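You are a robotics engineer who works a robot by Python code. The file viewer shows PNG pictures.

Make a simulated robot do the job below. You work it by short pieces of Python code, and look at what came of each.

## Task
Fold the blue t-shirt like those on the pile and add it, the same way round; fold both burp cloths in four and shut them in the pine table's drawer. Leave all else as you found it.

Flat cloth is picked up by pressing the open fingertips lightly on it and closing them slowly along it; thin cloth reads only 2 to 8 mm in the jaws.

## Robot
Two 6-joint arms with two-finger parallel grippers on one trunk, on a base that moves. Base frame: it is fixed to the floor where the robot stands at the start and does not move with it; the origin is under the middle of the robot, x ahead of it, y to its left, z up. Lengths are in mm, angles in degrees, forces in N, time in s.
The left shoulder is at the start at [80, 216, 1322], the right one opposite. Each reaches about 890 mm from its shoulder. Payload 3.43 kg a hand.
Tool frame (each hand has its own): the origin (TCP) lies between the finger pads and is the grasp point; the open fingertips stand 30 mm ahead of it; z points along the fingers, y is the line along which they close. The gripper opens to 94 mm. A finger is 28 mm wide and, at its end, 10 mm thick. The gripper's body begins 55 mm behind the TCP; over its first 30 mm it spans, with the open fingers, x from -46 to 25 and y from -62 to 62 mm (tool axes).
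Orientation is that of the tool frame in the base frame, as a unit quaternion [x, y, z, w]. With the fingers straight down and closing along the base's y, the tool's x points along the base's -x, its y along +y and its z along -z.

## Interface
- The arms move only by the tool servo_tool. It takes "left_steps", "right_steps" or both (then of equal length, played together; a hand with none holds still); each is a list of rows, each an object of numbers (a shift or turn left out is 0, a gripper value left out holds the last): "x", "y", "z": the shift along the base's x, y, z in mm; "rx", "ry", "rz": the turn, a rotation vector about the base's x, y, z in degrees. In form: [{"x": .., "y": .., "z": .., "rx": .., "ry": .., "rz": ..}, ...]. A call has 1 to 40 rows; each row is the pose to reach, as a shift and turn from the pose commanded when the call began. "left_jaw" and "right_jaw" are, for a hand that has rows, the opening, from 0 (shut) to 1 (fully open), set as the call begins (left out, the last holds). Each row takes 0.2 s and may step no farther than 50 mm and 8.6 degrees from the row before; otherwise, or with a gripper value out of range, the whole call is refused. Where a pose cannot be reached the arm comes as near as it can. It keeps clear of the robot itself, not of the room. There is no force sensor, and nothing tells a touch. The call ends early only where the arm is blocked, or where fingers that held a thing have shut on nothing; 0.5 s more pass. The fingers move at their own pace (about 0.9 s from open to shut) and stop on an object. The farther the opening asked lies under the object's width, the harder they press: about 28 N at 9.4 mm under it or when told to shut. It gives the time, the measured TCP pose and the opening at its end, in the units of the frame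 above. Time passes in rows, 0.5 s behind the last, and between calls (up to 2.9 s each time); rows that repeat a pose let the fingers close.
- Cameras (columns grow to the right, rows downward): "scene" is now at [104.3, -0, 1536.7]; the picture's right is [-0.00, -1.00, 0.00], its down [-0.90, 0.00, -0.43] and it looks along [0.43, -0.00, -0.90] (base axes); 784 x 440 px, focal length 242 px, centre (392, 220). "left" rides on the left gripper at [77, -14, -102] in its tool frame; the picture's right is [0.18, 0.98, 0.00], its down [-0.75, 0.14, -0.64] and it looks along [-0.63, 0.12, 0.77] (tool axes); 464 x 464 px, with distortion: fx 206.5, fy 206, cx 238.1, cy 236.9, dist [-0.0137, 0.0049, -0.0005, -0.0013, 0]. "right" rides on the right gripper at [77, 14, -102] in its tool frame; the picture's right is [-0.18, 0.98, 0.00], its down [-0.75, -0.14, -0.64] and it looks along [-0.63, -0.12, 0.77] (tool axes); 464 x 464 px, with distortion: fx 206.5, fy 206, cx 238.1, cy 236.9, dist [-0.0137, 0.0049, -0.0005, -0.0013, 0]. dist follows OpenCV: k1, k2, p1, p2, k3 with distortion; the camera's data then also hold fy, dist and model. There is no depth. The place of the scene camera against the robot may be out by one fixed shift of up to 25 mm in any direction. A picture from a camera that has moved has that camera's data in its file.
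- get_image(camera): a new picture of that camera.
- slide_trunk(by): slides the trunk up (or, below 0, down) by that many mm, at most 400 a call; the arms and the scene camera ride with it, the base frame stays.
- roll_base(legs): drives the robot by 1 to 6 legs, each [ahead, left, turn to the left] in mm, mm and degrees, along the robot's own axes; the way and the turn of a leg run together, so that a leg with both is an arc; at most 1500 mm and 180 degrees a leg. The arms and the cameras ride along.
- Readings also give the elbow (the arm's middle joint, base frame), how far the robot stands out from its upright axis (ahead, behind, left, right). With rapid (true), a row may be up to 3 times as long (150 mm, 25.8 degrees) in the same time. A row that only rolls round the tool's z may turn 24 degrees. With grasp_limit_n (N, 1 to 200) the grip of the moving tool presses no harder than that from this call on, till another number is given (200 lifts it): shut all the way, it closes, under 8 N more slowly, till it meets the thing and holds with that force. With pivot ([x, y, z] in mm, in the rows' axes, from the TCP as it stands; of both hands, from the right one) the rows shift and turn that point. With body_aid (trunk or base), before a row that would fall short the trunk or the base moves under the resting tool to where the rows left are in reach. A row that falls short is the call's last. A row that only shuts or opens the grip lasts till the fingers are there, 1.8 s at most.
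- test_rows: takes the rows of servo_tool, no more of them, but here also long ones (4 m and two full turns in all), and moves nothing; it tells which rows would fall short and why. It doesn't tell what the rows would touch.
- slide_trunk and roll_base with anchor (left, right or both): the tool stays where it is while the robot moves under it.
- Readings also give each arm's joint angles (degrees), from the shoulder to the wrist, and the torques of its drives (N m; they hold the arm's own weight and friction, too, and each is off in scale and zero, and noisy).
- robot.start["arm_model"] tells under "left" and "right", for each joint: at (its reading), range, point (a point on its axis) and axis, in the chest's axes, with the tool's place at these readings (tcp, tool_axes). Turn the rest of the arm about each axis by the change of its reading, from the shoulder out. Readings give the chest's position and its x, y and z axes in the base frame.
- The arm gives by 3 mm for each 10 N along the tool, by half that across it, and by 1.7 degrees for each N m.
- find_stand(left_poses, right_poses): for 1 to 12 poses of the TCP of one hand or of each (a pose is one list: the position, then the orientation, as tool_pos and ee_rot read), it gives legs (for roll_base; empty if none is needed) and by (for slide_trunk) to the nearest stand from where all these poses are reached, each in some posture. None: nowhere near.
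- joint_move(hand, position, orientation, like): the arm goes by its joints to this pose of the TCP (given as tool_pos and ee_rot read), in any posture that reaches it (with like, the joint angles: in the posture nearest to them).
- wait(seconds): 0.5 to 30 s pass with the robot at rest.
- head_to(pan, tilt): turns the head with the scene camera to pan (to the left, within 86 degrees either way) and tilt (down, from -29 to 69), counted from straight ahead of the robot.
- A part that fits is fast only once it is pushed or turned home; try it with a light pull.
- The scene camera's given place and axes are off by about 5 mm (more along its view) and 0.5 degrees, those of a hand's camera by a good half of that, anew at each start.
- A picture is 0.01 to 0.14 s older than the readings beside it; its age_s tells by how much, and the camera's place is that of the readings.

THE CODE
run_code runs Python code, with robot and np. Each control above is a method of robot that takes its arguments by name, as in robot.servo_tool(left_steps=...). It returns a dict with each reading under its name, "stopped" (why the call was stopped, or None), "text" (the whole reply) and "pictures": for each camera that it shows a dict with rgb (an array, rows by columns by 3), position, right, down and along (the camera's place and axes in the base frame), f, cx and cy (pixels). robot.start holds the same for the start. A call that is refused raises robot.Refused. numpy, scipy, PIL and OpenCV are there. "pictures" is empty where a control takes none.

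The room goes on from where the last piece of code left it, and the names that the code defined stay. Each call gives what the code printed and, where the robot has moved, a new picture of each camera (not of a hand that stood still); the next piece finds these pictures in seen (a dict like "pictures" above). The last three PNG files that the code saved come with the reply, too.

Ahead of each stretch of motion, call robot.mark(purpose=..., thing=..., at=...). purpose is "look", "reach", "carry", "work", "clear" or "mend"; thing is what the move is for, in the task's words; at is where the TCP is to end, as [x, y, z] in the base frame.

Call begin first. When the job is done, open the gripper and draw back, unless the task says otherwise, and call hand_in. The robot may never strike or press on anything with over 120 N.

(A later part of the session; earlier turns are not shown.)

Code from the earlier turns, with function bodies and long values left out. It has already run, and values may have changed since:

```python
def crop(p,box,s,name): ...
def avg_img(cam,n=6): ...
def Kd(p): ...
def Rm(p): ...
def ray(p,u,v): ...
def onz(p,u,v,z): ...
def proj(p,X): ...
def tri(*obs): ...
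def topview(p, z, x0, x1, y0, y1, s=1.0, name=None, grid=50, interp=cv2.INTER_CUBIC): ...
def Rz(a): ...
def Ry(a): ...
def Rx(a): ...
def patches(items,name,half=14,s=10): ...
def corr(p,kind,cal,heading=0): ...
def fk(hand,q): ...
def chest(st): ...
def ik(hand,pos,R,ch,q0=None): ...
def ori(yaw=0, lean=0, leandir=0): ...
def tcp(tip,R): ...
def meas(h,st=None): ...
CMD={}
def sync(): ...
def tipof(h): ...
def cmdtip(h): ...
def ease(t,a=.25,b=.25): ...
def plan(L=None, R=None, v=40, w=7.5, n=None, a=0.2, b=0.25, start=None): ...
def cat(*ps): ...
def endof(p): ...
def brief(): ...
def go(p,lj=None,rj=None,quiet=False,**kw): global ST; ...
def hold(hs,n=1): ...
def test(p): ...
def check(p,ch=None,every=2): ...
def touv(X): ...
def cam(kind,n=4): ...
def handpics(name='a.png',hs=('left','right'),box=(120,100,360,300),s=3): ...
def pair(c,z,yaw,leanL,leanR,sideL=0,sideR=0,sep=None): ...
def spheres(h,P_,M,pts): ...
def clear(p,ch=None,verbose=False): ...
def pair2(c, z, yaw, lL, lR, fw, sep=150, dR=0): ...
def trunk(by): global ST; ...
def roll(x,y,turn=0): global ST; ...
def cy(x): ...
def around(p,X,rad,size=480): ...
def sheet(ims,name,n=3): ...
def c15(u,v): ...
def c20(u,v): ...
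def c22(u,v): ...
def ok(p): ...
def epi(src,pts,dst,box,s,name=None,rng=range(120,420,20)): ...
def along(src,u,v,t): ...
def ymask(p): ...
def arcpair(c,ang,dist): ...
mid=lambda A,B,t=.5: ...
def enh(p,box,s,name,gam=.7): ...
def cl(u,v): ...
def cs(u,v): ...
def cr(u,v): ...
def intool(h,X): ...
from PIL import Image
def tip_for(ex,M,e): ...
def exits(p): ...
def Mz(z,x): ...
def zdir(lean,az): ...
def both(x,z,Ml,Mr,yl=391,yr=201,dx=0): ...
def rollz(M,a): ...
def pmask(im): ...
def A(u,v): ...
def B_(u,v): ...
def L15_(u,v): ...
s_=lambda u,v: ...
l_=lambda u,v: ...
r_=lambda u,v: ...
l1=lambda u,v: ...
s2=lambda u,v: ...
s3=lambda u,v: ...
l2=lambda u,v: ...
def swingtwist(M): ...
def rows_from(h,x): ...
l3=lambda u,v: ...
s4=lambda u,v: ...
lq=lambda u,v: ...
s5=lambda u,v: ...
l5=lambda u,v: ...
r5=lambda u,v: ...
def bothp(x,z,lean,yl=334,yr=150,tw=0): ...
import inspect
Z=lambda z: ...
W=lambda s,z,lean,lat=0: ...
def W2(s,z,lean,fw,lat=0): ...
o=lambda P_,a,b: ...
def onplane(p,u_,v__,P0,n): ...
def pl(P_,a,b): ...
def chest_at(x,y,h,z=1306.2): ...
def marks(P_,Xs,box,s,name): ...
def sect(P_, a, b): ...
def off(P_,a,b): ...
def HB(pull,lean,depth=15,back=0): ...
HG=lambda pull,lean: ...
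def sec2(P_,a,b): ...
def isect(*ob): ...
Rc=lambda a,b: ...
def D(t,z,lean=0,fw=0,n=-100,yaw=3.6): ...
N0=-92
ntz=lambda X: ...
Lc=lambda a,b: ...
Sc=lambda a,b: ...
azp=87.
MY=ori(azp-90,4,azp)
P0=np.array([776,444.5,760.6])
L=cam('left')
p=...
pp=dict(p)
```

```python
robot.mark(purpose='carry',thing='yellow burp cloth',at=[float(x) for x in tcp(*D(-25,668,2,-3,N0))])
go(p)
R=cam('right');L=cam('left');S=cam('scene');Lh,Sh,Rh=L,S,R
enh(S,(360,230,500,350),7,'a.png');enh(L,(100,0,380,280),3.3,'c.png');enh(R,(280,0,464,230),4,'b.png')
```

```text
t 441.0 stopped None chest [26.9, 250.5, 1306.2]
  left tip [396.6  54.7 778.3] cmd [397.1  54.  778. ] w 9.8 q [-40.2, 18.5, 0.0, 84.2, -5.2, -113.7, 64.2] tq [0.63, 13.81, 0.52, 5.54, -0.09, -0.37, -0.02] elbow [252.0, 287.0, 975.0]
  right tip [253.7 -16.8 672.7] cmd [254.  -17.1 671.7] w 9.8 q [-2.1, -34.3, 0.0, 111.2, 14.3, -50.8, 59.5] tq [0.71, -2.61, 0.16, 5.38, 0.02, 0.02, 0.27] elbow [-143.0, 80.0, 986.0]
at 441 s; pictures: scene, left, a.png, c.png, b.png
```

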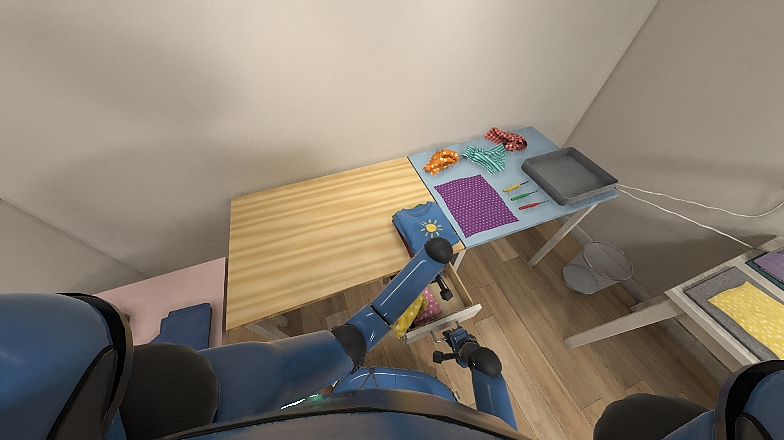

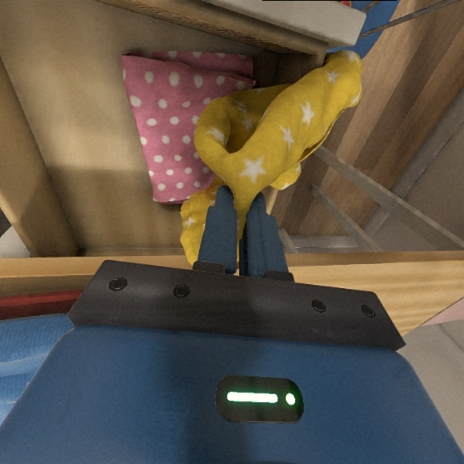

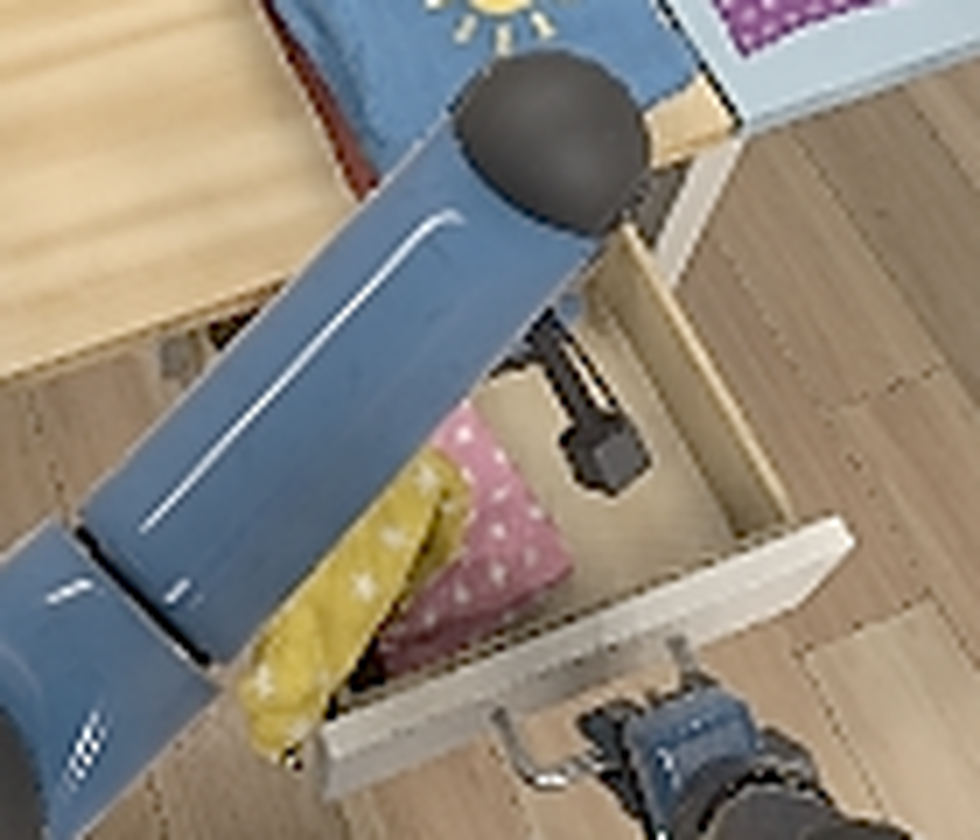

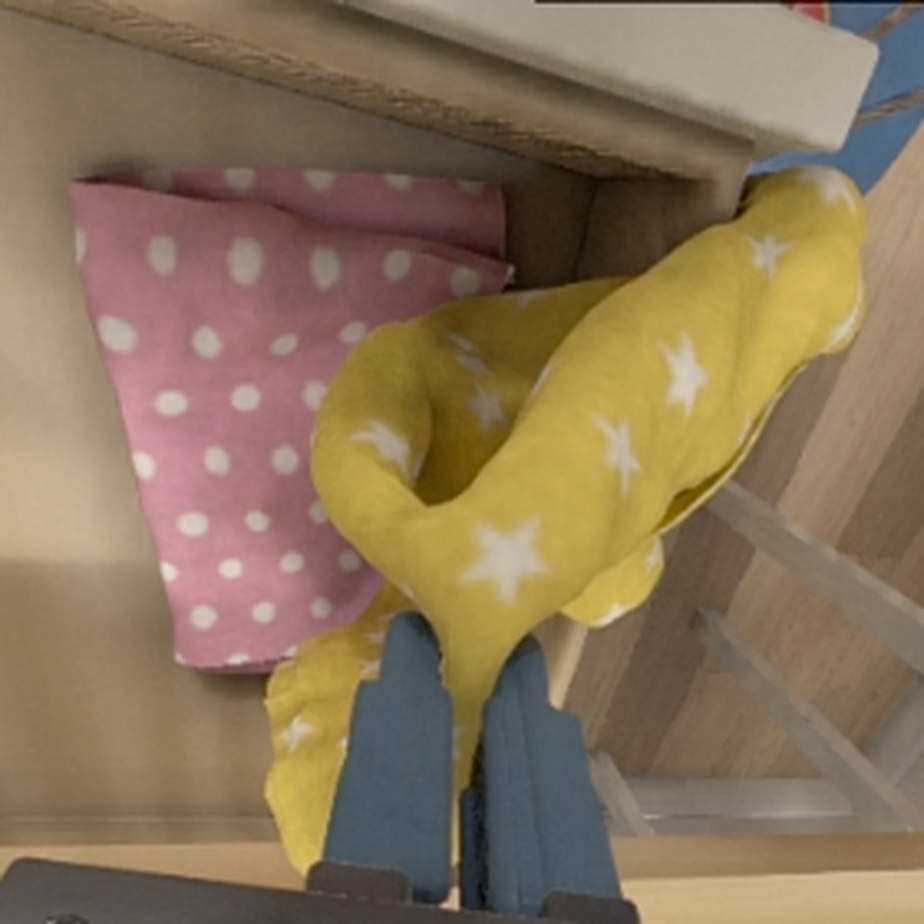

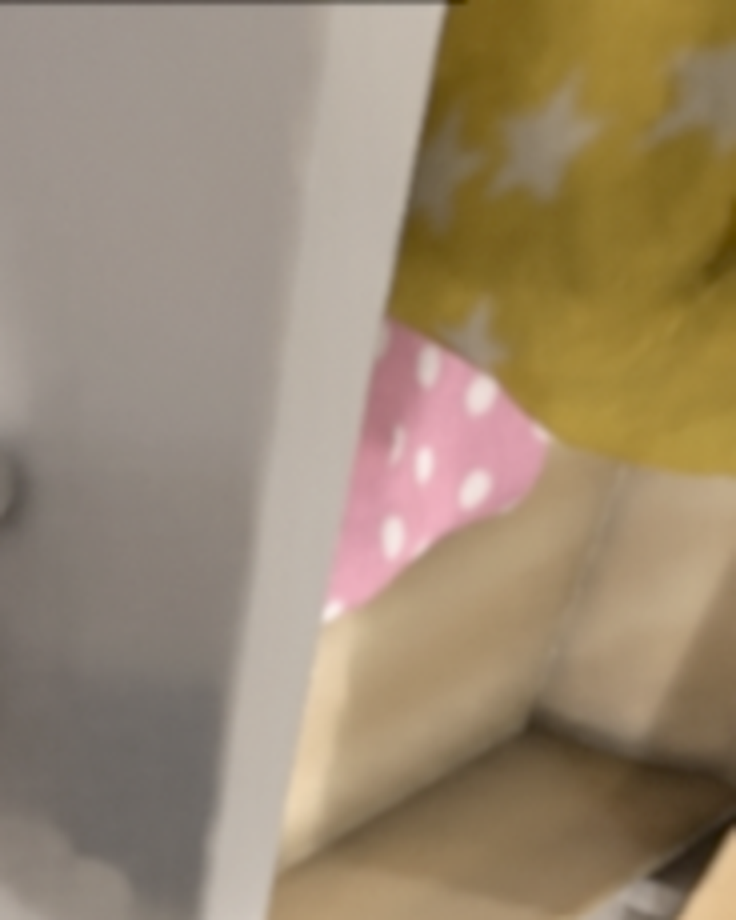

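```python
p=plan(L=[D(36,766,15,-1,N0),D(14,738,16,-2,N0)],v=12,w=4)
print(len(p['left']));assert ok(p)
go(p)
R=cam('right');L=cam('left');S=cam('scene')
enh(S,(360,230,500,350),7,'a.png');enh(L,(100,0,380,280),3.3,'c.png');enh(R,(280,0,464,230),4,'b.png')
```

```text
7
t 443.1 stopped None chest [26.9, 250.5, 1306.2]
  left tip [401.3   8.6 738.6] cmd [402.    8.2 738. ] w 9.8 q [-42.0, 29.6, 0.0, 59.1, -4.3, -103.9, 67.0] tq [-0.04, 16.03, 0.73, 5.73, 0.01, -0.32, 0.0] elbow [274.0, 230.0, 1009.0]
  right tip [253.7 -16.8 672.7] cmd [254.  -17.1 671.7] w 9.8 q [-2.1, -34.3, 0.0, 111.2, 14.3, -50.8, 59.5] tq [0.68, -2.73, 0.14, 5.57, 0.15, 0.0, 0.22] elbow [-143.0, 80.0, 986.0]
at 443 s; pictures: scene, left, a.png, c.png, b.png
```

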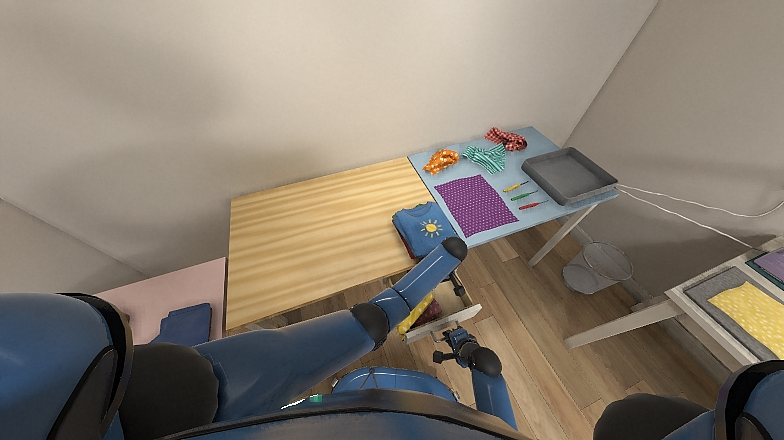

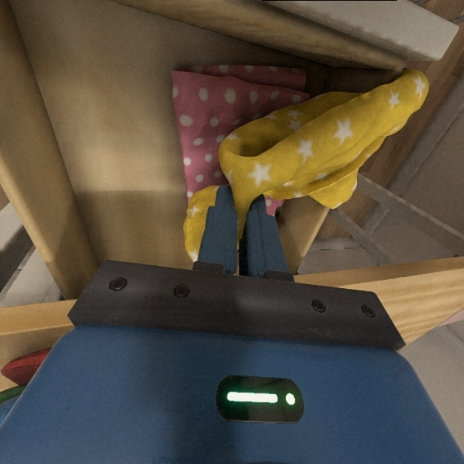

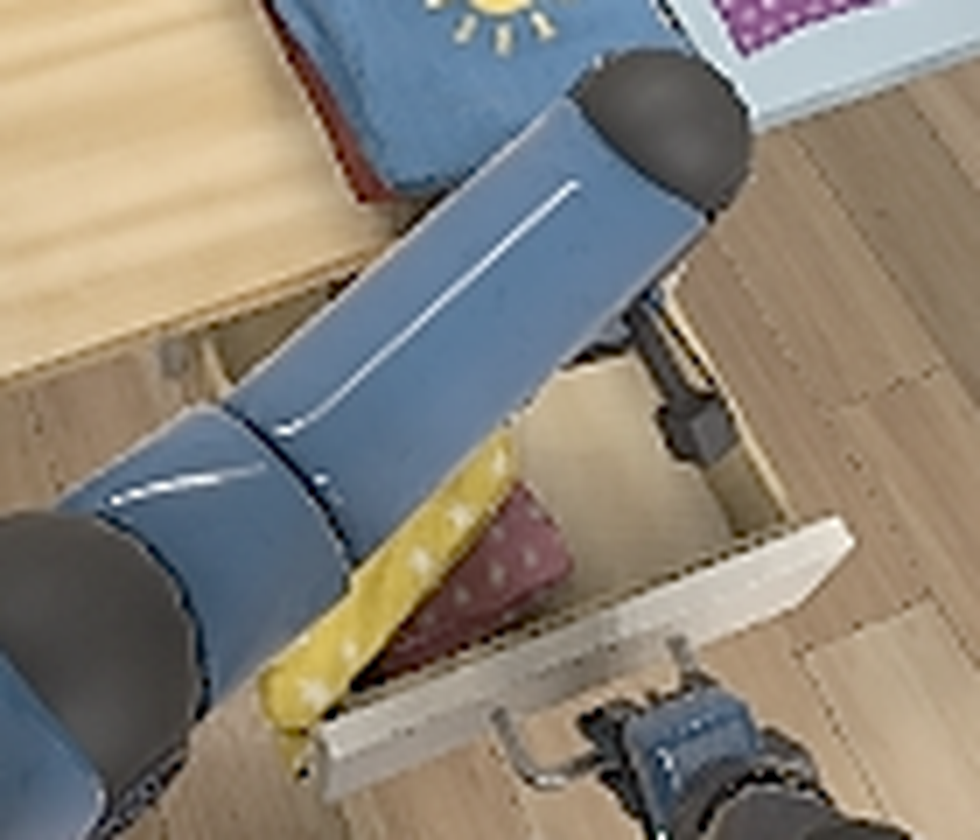

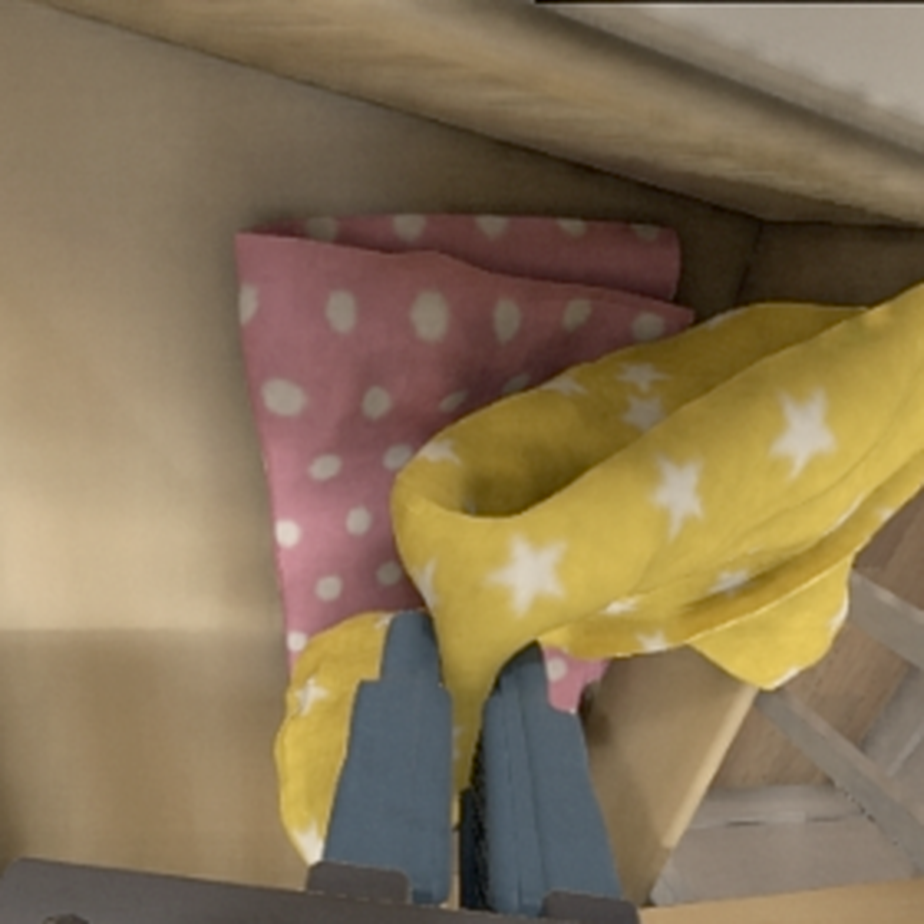

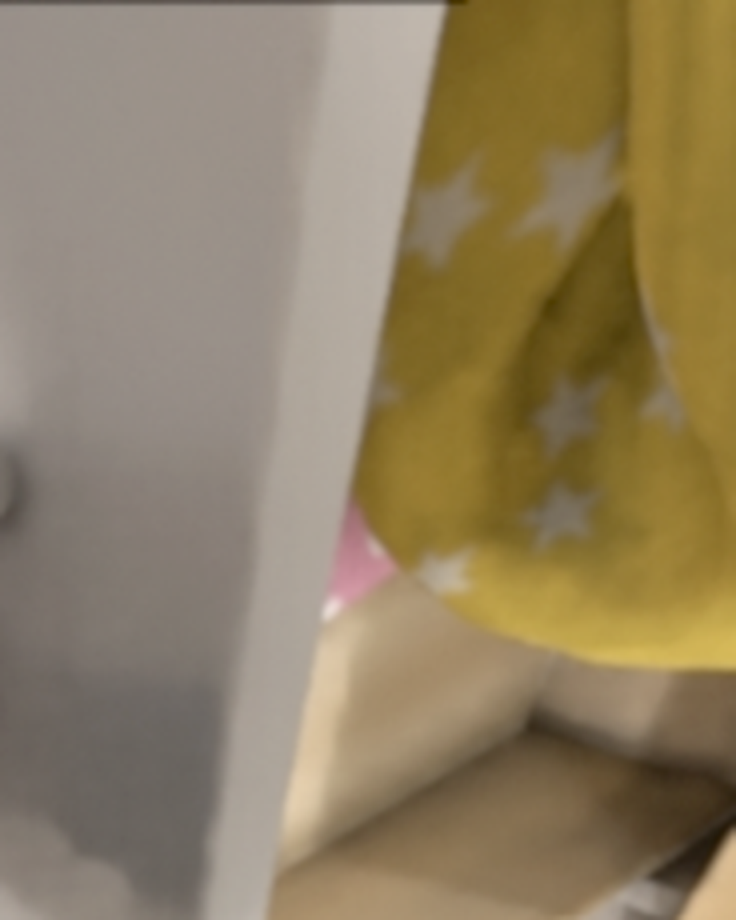

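```python
Li,Si,Ri=cam('left',8),cam('scene',8),cam('right',8)
enh(Li,(170,40,450,280),4,'a.png',gam=.8);enh(Lh,(170,30,400,280),4,'b.png',gam=.8);enh(Si,(385,285,445,345),16,'c.png',gam=.8)
for nm,a,b in(('lobe tip',(426,84),(398,329)),('star1',(343,129),(420,310)),('star2',(394,99),(409.5,323)),('star3',(419,86),(404.5,328.5)),('star0',(305,149),(425.5,303.5)),('starA',(260,173),(431,295.5))):
    X,e=tri((Li,*a),(Si,*b));print(nm,ntz(X),e)
print(ntz(tipof('left')))
```

```text
lobe tip [-179.9  149.2  722.6] [5.6, 5.6]
star1 [-151.3   65.1  751.6] [0.2, 0.2]
star2 [-172.3  110.4  734.6] [0.7, 0.7]
star3 [-181.9  131.2  730.4] [0.0, 0.0]
star0 [-139.2   40.4  756.6] [0.6, 0.6]
starA [-124.3   13.3  762.7] [0.5, 0.5]
[-92.6  14.5 738.6]
at 443 s; pictures: a.png, b.png, c.png
```

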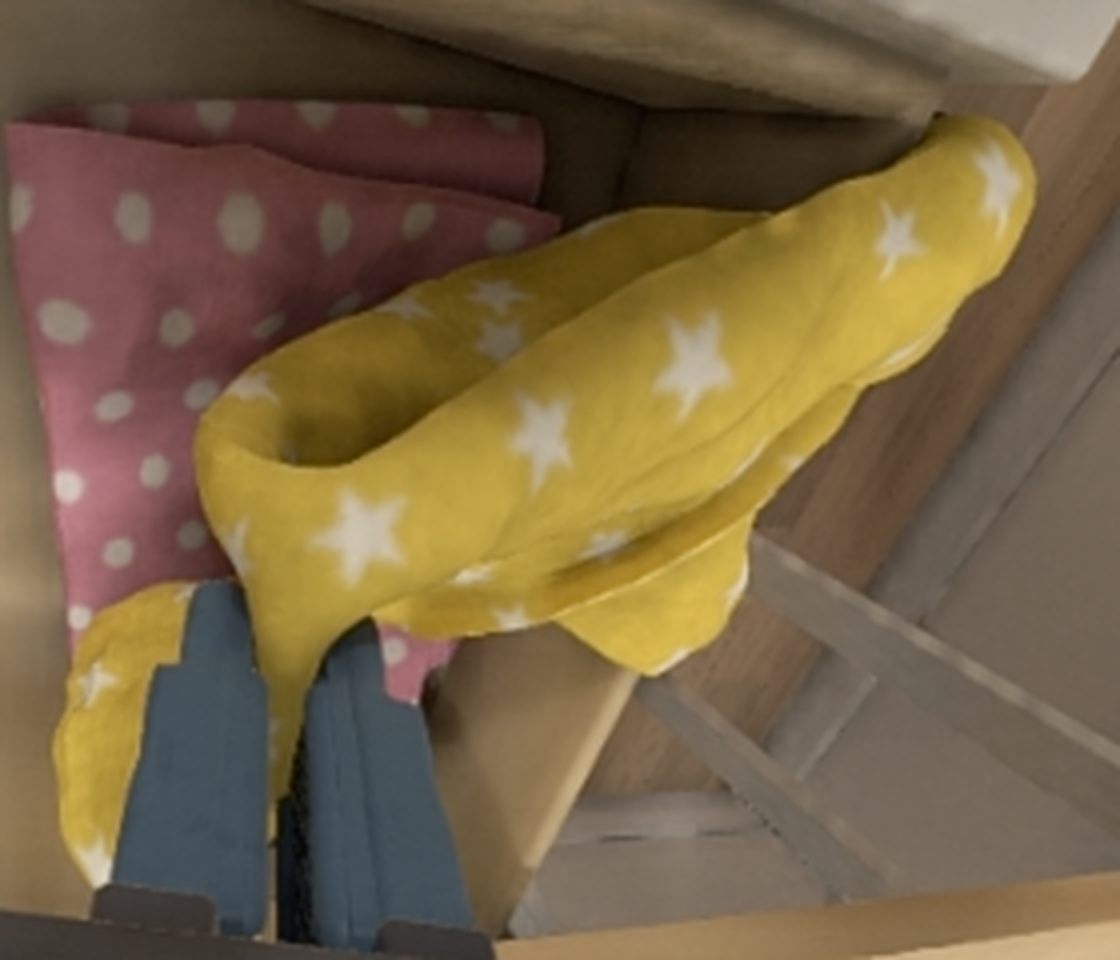

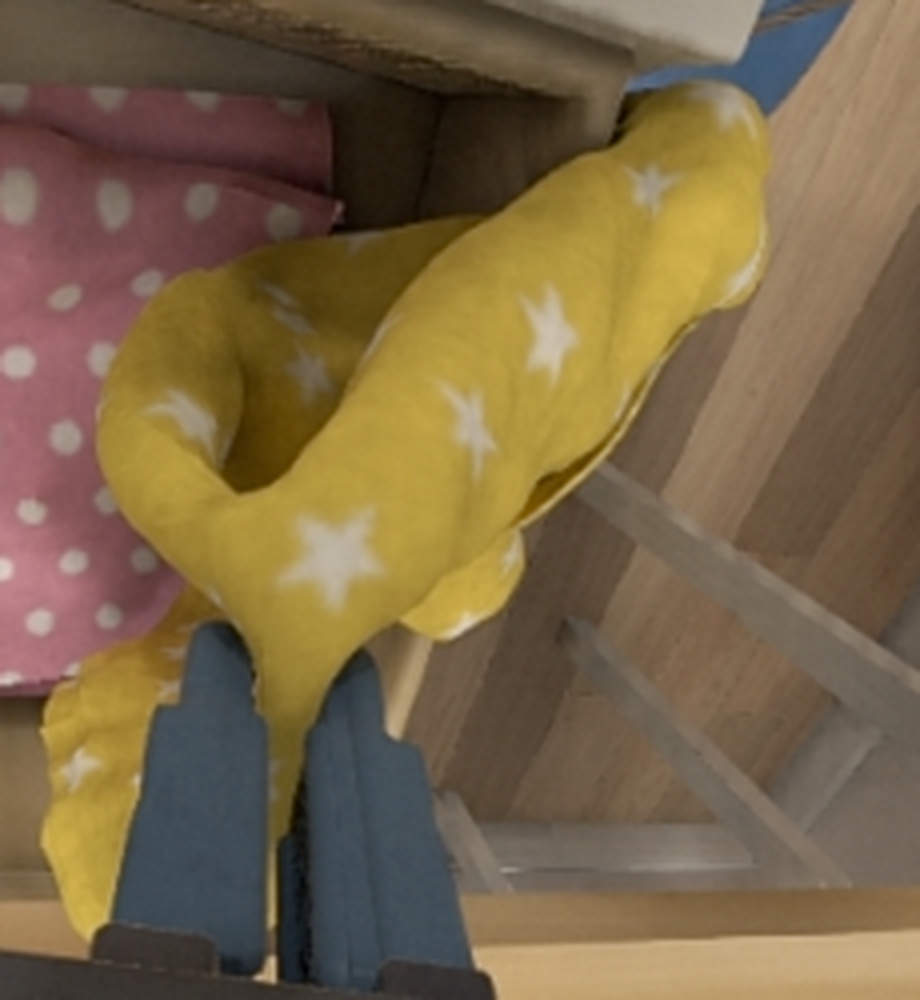

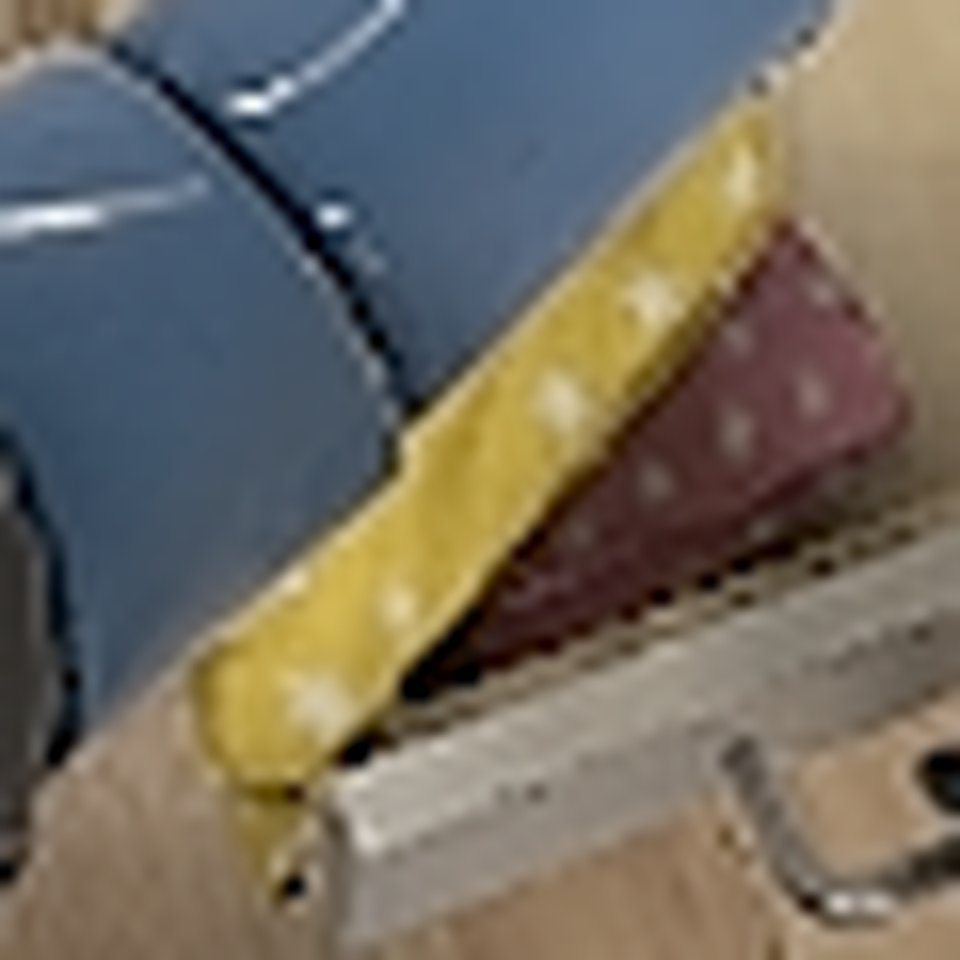

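```python
enh(Si,(360,280,450,370),10,'a.png',gam=.8);enh(Sh,(360,280,450,370),10,'b.png',gam=.8)
Image.fromarray(Ri['rgb']).resize((928,928),Image.BICUBIC).save('c.png')
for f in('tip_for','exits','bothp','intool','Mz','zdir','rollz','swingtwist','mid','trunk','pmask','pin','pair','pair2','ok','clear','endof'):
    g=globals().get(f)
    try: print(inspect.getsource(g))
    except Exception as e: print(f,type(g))
```

```text
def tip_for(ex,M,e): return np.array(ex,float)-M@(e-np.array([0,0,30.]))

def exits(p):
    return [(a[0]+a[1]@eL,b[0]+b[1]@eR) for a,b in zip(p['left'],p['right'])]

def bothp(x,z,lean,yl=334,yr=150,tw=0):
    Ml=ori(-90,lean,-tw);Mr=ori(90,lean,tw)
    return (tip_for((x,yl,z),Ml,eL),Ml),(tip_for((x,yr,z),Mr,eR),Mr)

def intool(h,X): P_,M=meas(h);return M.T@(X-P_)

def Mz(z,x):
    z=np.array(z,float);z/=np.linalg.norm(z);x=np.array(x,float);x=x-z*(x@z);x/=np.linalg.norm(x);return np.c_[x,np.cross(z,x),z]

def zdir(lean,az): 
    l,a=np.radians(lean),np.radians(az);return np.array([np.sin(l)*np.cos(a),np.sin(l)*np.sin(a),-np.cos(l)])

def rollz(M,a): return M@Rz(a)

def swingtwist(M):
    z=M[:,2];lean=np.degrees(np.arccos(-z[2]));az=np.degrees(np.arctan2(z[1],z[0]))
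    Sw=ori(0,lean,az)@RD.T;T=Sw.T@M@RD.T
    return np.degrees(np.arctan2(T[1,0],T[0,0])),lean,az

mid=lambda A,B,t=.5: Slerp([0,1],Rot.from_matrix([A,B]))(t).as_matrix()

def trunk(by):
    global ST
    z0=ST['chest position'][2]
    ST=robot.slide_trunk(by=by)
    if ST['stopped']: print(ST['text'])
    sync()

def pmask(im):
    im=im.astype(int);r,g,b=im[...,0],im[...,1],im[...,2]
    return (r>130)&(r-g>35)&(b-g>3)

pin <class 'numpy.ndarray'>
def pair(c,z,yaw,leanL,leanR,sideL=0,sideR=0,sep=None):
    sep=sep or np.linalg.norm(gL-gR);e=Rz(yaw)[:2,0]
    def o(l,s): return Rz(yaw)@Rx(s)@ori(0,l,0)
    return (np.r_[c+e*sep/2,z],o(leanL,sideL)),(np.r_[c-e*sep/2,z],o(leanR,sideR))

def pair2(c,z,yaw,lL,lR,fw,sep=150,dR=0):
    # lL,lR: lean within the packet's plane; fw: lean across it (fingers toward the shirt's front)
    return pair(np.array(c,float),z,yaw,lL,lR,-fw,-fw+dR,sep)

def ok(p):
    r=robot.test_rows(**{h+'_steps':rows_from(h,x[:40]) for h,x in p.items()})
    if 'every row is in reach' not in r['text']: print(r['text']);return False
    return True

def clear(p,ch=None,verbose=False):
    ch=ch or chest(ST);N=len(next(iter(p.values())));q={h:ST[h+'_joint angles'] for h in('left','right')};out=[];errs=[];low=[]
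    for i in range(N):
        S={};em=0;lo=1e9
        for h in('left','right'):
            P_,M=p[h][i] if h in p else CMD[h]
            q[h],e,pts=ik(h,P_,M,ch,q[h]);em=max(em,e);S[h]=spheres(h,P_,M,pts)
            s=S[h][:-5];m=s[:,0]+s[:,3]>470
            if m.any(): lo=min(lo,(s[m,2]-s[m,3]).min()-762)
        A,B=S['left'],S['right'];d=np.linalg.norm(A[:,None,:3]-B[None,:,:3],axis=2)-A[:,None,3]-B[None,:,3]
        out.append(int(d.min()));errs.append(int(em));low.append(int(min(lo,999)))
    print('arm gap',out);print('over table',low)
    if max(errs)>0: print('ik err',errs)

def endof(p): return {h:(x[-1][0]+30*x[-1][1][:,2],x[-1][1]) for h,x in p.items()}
at 443 s; pictures: a.png, b.png, c.png
```

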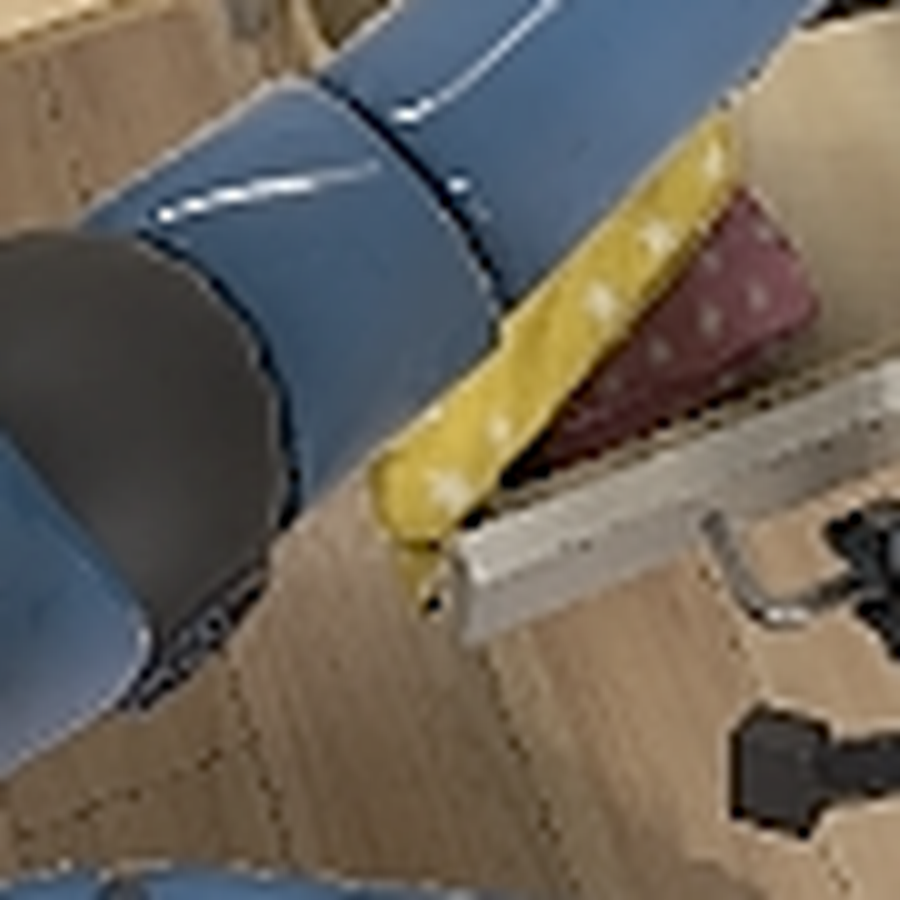

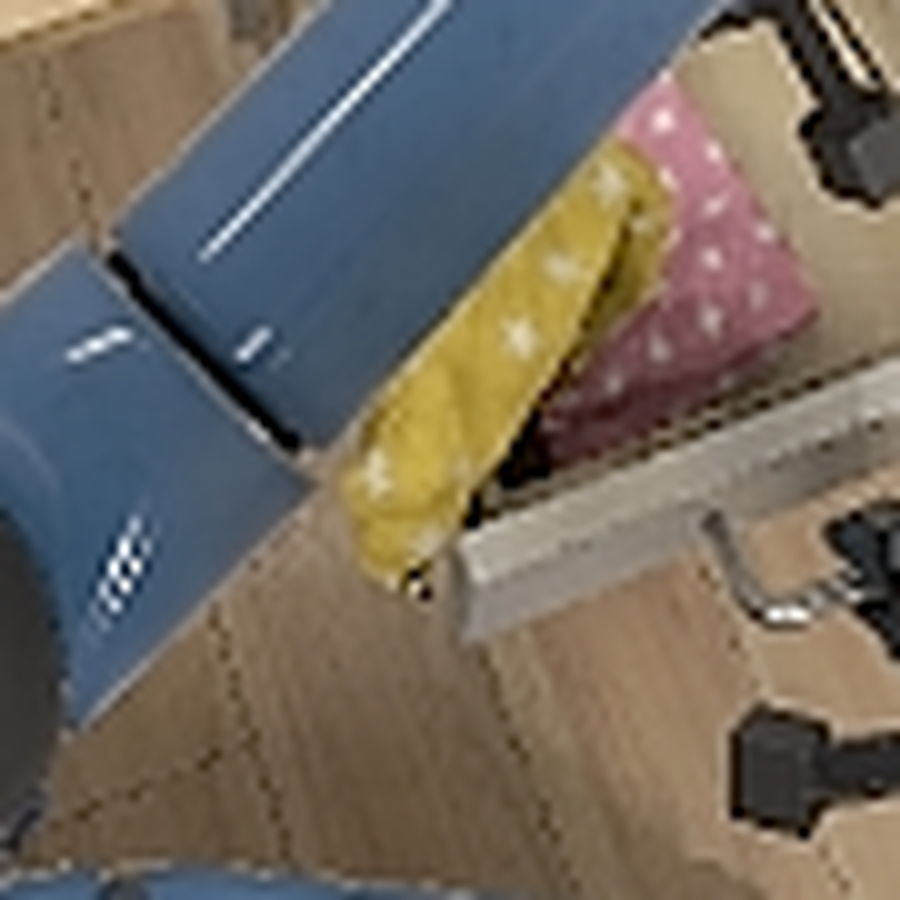

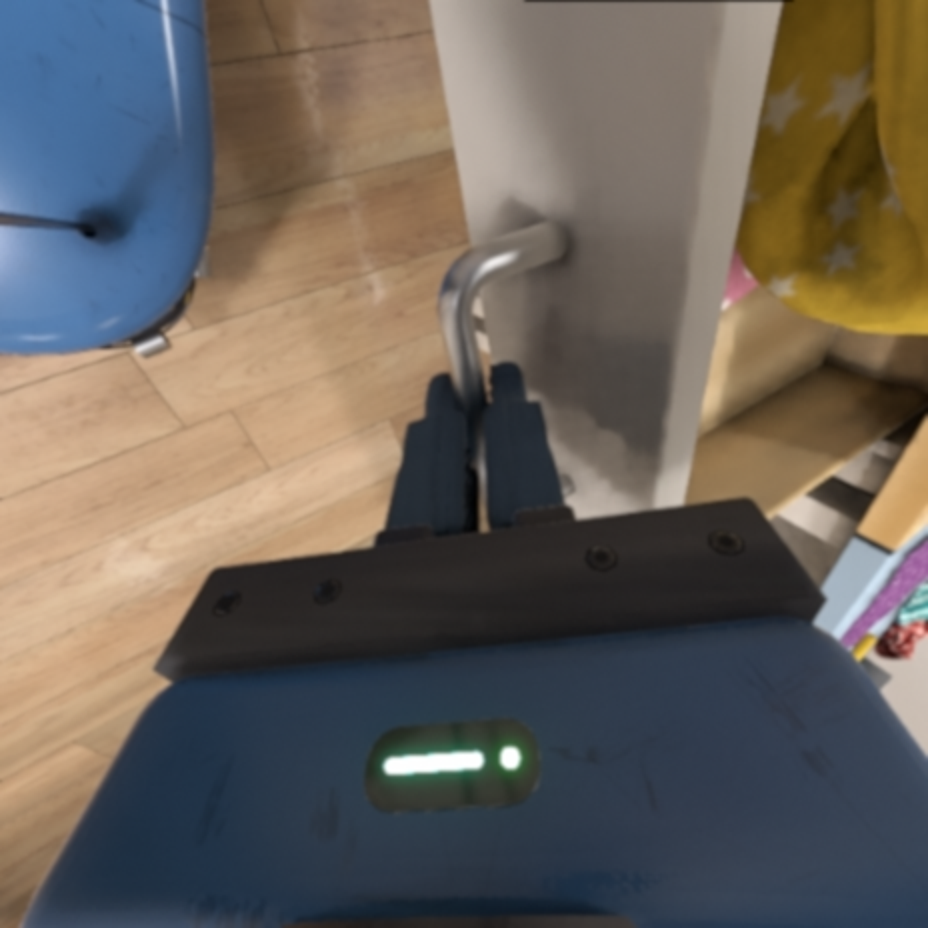

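```python
import linecache,re
ks=sorted([k for k in linecache.cache if re.fullmatch(r'code\d+',k)],key=lambda k:int(k[4:]));print(len(ks),ks[0],ks[-1])
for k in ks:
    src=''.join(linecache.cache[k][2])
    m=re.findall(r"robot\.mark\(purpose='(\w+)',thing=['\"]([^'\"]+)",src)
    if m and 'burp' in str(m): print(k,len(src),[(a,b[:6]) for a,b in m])
```

```text
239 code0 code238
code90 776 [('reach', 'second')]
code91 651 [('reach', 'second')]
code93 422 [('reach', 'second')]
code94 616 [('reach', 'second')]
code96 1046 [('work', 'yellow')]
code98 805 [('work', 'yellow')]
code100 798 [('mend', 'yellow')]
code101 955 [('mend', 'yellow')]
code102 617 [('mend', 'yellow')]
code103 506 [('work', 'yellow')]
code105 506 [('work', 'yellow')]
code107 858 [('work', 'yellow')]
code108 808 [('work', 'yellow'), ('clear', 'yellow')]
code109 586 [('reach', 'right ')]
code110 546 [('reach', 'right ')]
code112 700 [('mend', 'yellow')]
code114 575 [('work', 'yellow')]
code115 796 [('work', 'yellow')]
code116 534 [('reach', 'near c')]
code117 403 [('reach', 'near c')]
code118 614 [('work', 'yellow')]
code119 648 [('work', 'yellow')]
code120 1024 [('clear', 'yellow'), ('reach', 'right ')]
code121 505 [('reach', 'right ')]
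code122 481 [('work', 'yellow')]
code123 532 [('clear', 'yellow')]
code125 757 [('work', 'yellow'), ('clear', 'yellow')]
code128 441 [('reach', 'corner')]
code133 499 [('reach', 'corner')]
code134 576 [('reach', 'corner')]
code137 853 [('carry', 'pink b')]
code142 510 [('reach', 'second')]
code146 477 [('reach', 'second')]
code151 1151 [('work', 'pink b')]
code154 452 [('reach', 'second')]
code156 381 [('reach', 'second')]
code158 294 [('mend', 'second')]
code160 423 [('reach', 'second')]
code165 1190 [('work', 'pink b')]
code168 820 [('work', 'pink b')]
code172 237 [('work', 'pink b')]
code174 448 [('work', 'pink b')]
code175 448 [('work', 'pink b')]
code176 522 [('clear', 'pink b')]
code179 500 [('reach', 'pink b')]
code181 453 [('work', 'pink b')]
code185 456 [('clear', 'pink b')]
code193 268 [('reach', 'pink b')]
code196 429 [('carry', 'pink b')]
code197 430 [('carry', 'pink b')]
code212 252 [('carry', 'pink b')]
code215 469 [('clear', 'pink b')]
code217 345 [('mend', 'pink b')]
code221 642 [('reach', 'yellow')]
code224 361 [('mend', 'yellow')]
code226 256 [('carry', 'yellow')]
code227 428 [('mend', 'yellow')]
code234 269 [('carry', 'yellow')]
at 443 s; pictures: none, as the robot has not moved
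```

```python
MLh=ori(-22,46,-26)
Lw=[D(50,810,0,5,N0),(np.array([410,95,900.]),ori(-3,22,-45)),(np.array([455,135,1000.]),ori(-14,42,-36)),(np.array([545,180,1055.]),MLh)]
Rw=[HG(216.5,29),HB(216.5,29,16,back=75),(np.array([255,-70,830.]),ori(-84,30,0)),(np.array([335,-125,900.]),ori(-75,33,-6))]
p=plan(L=Lw,R=Rw,v=28,w=5)
print(len(p['left']));check(p,every=5);print(ok(p));clear(p)
```

```text
22
left 0 [403.   1. 769.] q [ -42.   29.    0.   60.   -4. -104.   67.] err 0.0 elbow [ 274.  232. 1009.]
left 5 [397.  47. 844.] q [ -40.   12.    0.  100.   -5. -110.   64.] err 0.0 elbow [234. 320. 960.]
left 10 [406. 114. 950.] q [ -36.   -0.    0.  133.   -8. -108.   48.] err 0.0 elbow [201. 390. 944.]
left 15 [ 456.  157. 1039.] q [ -28.    0.    0.  146.  -12. -105.   27.] err 0.0 elbow [207. 390. 944.]
left 20 [ 523.  188. 1075.] q [ -16.    8.    0.  144.   -9. -107.   10.] err 0.0 elbow [251. 365. 953.]
left 21 [ 526.  189. 1076.] q [ -16.    8.    0.  144.   -9. -107.   10.] err 0.0 elbow [252. 365. 953.]
right 0 [239. -18. 698.] q [ -2. -34.   0. 111.  15. -51.  59.] err 0.0 elbow [-142.   81.  985.]
right 5 [239. -18. 698.] q [ -2. -34.   0. 111.  15. -51.  59.] err 0.0 elbow [-142.   81.  986.]
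right 10 [206. -25. 783.] q [  8. -42.   0. 130.  17. -64.  51.] err 0.0 elbow [-166.  130. 1013.]
right 15 [255. -83. 875.] q [ 15. -29.   0. 140.  17. -86.  47.] err 0.0 elbow [-95. 109. 972.]
right 20 [ 317. -122.  924.] q [ 13. -14.   0. 139.  16. -95.  45.] err 0.0 elbow [-25.  52. 946.]
right 21 [ 319. -123.  925.] q [ 13. -14.   0. 139.  15. -95.  45.] err 0.0 elbow [-23.  50. 946.]
right hand would fall short: row 14 (row 14: the arm would meet the robot's body; short by 3.0 mm and 0.0 degrees; another posture of the arm reaches the last pose; with body_aid the robot looks for a place from which the rows are in reach)
False
arm gap [77, 81, 89, 99, 108, 118, 131, 142, 148, 153, 153, 156, 162, 171, 183, 198, 215, 229, 242, 251, 256, 258]
over table [999, 999, 999, 999, 999, 999, 999, 999, 999, 999, 999, 999, 999, 999, 999, 317, 332, 319, 326, 331, 334, 335]
at 443 s; pictures: scene
```

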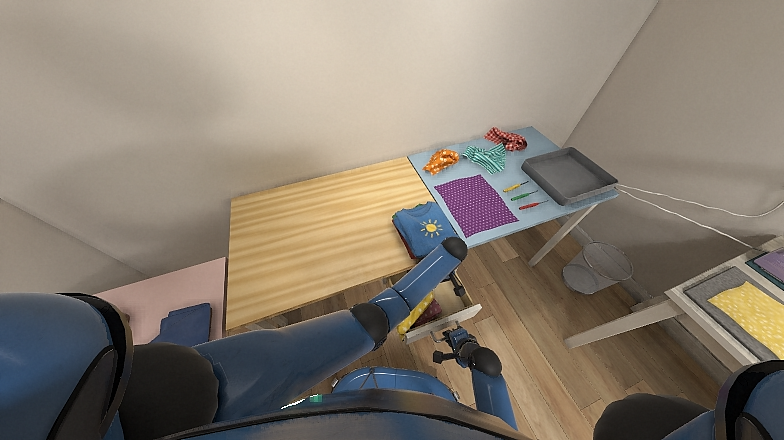

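```python
MLh=ori(-22,45,-26)
Lw=[D(50,810,0,5,N0),(np.array([415,95,900.]),ori(-3,21,-45)),(np.array([470,135,1000.]),ori(-14,40,-36)),(np.array([575,180,1055.]),MLh)]
Rw=[HG(216.5,29),(np.array([240,-20,760.]),ori(-86.4,17,3.6)),(np.array([295,-70,825.]),ori(-84,22,-5)),(np.array([365,-130,895.]),ori(-75,30,-10))]
p=plan(L=Lw,R=Rw,v=28,w=5)
print(len(p['left']));check(p,every=4);print(ok(p));clear(p)
print([np.round(ntz(a+30*M[:,2])).tolist() for a,M in p['right'][4:14]])
```

```text
22
left 0 [403.   1. 769.] q [ -42.   29.    0.   60.   -4. -104.   67.] err 0.0 elbow [ 274.  232. 1009.]
left 4 [398.  33. 823.] q [ -41.   16.    0.   91.   -5. -109.   65.] err 0.0 elbow [244. 299. 968.]
left 8 [404.  92. 911.] q [ -36.    4.    0.  123.   -5. -110.   54.] err 0.0 elbow [213. 370. 947.]
left 12 [434. 132. 997.] q [ -32.    1.    0.  140.  -10. -108.   38.] err 0.0 elbow [208. 385. 945.]
left 16 [ 500.  168. 1055.] q [ -21.    7.    0.  143.   -9. -108.   19.] err 0.0 elbow [240. 367. 951.]
left 20 [ 553.  188. 1076.] q [ -13.   12.    0.  140.   -6. -107.    9.] err 0.0 elbow [273. 357. 959.]
left 21 [ 556.  189. 1076.] q [ -12.   12.    0.  139.   -6. -107.    8.] err 0.0 elbow [274. 357. 960.]
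right 0 [239. -18. 698.] q [ -2. -34.   0. 111.  15. -51.  59.] err 0.0 elbow [-142.   81.  985.]
right 4 [239. -18. 698.] q [ -2. -34.   0. 111.  15. -51.  59.] err 0.0 elbow [-142.   81.  985.]
right 8 [231. -20. 771.] q [ -5. -33.   0. 127.   7. -75.  68.] err 0.0 elbow [-141.   70.  983.]
right 12 [262. -49. 833.] q [ -1. -27.   0. 134.   6. -88.  64.] err 0.0 elbow [-102.   68.  966.]
right 16 [316. -98. 887.] q [  5. -16.   0. 135.   8. -95.  55.] err 0.0 elbow [-36.  49. 947.]
right 20 [ 349. -126.  920.] q [  7.  -9.   0. 134.  10. -97.  49.] err 0.0 elbow [  5.  29. 943.]
right 21 [ 350. -127.  921.] q [  8.  -8.   0. 134.  10. -97.  49.] err 0.0 elbow [  7.  28. 942.]
True
arm gap [77, 80, 88, 99, 108, 116, 112, 112, 105, 105, 112, 122, 136, 151, 168, 186, 206, 224, 238, 249, 255, 258]
over table [999, 999, 999, 999, 999, 999, 999, 999, 999, 999, 999, 999, 999, 999, 308, 323, 314, 323, 329, 333, 335, 336]
[[-241.0, -2.0, 672.0], [-241.0, -2.0, 672.0], [-244.0, -2.0, 686.0], [-249.0, -2.0, 713.0], [-254.0, -3.0, 742.0], [-255.0, -4.0, 764.0], [-250.0, -11.0, 779.0], [-239.0, -22.0, 792.0], [-225.0, -36.0, 805.0], [-211.0, -50.0, 818.0]]
at 443 s; pictures: scene
```

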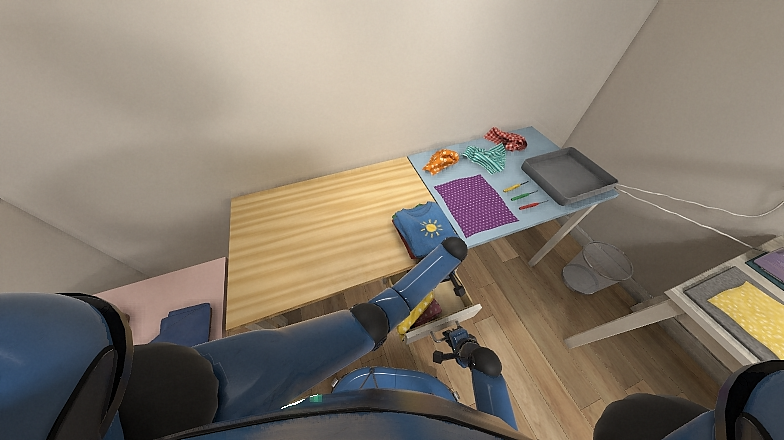

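```python
robot.mark(purpose='mend',thing='yellow burp cloth: lift it out to fold it anew',at=[float(x) for x in p['left'][-1][0]])
go(p,rj=24)
L=cam('left');R=cam('right');S=cam('scene');Lu,Su=L,S
enh(S,(290,150,490,350),5,'a.png');enh(L,(60,0,400,300),3,'b.png')
```

```text
t 447.9 stopped None chest [26.9, 250.2, 1306.2]
  left tip [ 574.3  180.8 1055.3] cmd [ 575.  180. 1055.] w 9.8 q [-12.6, 12.0, 0.0, 139.7, -6.7, -106.9, 8.1] tq [0.38, 9.65, 0.42, 4.15, -0.16, 0.95, 0.08] elbow [274.0, 357.0, 960.0]
  right tip [ 364.2 -129.5  895. ] cmd [ 365. -130.  895.] w 23.8 q [7.6, -8.4, 0.0, 134.3, 9.9, -97.3, 49.3] tq [-0.54, 6.65, 0.21, 6.69, 0.09, 0.46, 0.05] elbow [6.0, 28.0, 942.0]
at 449 s; pictures: scene, right, left, a.png, b.png
```

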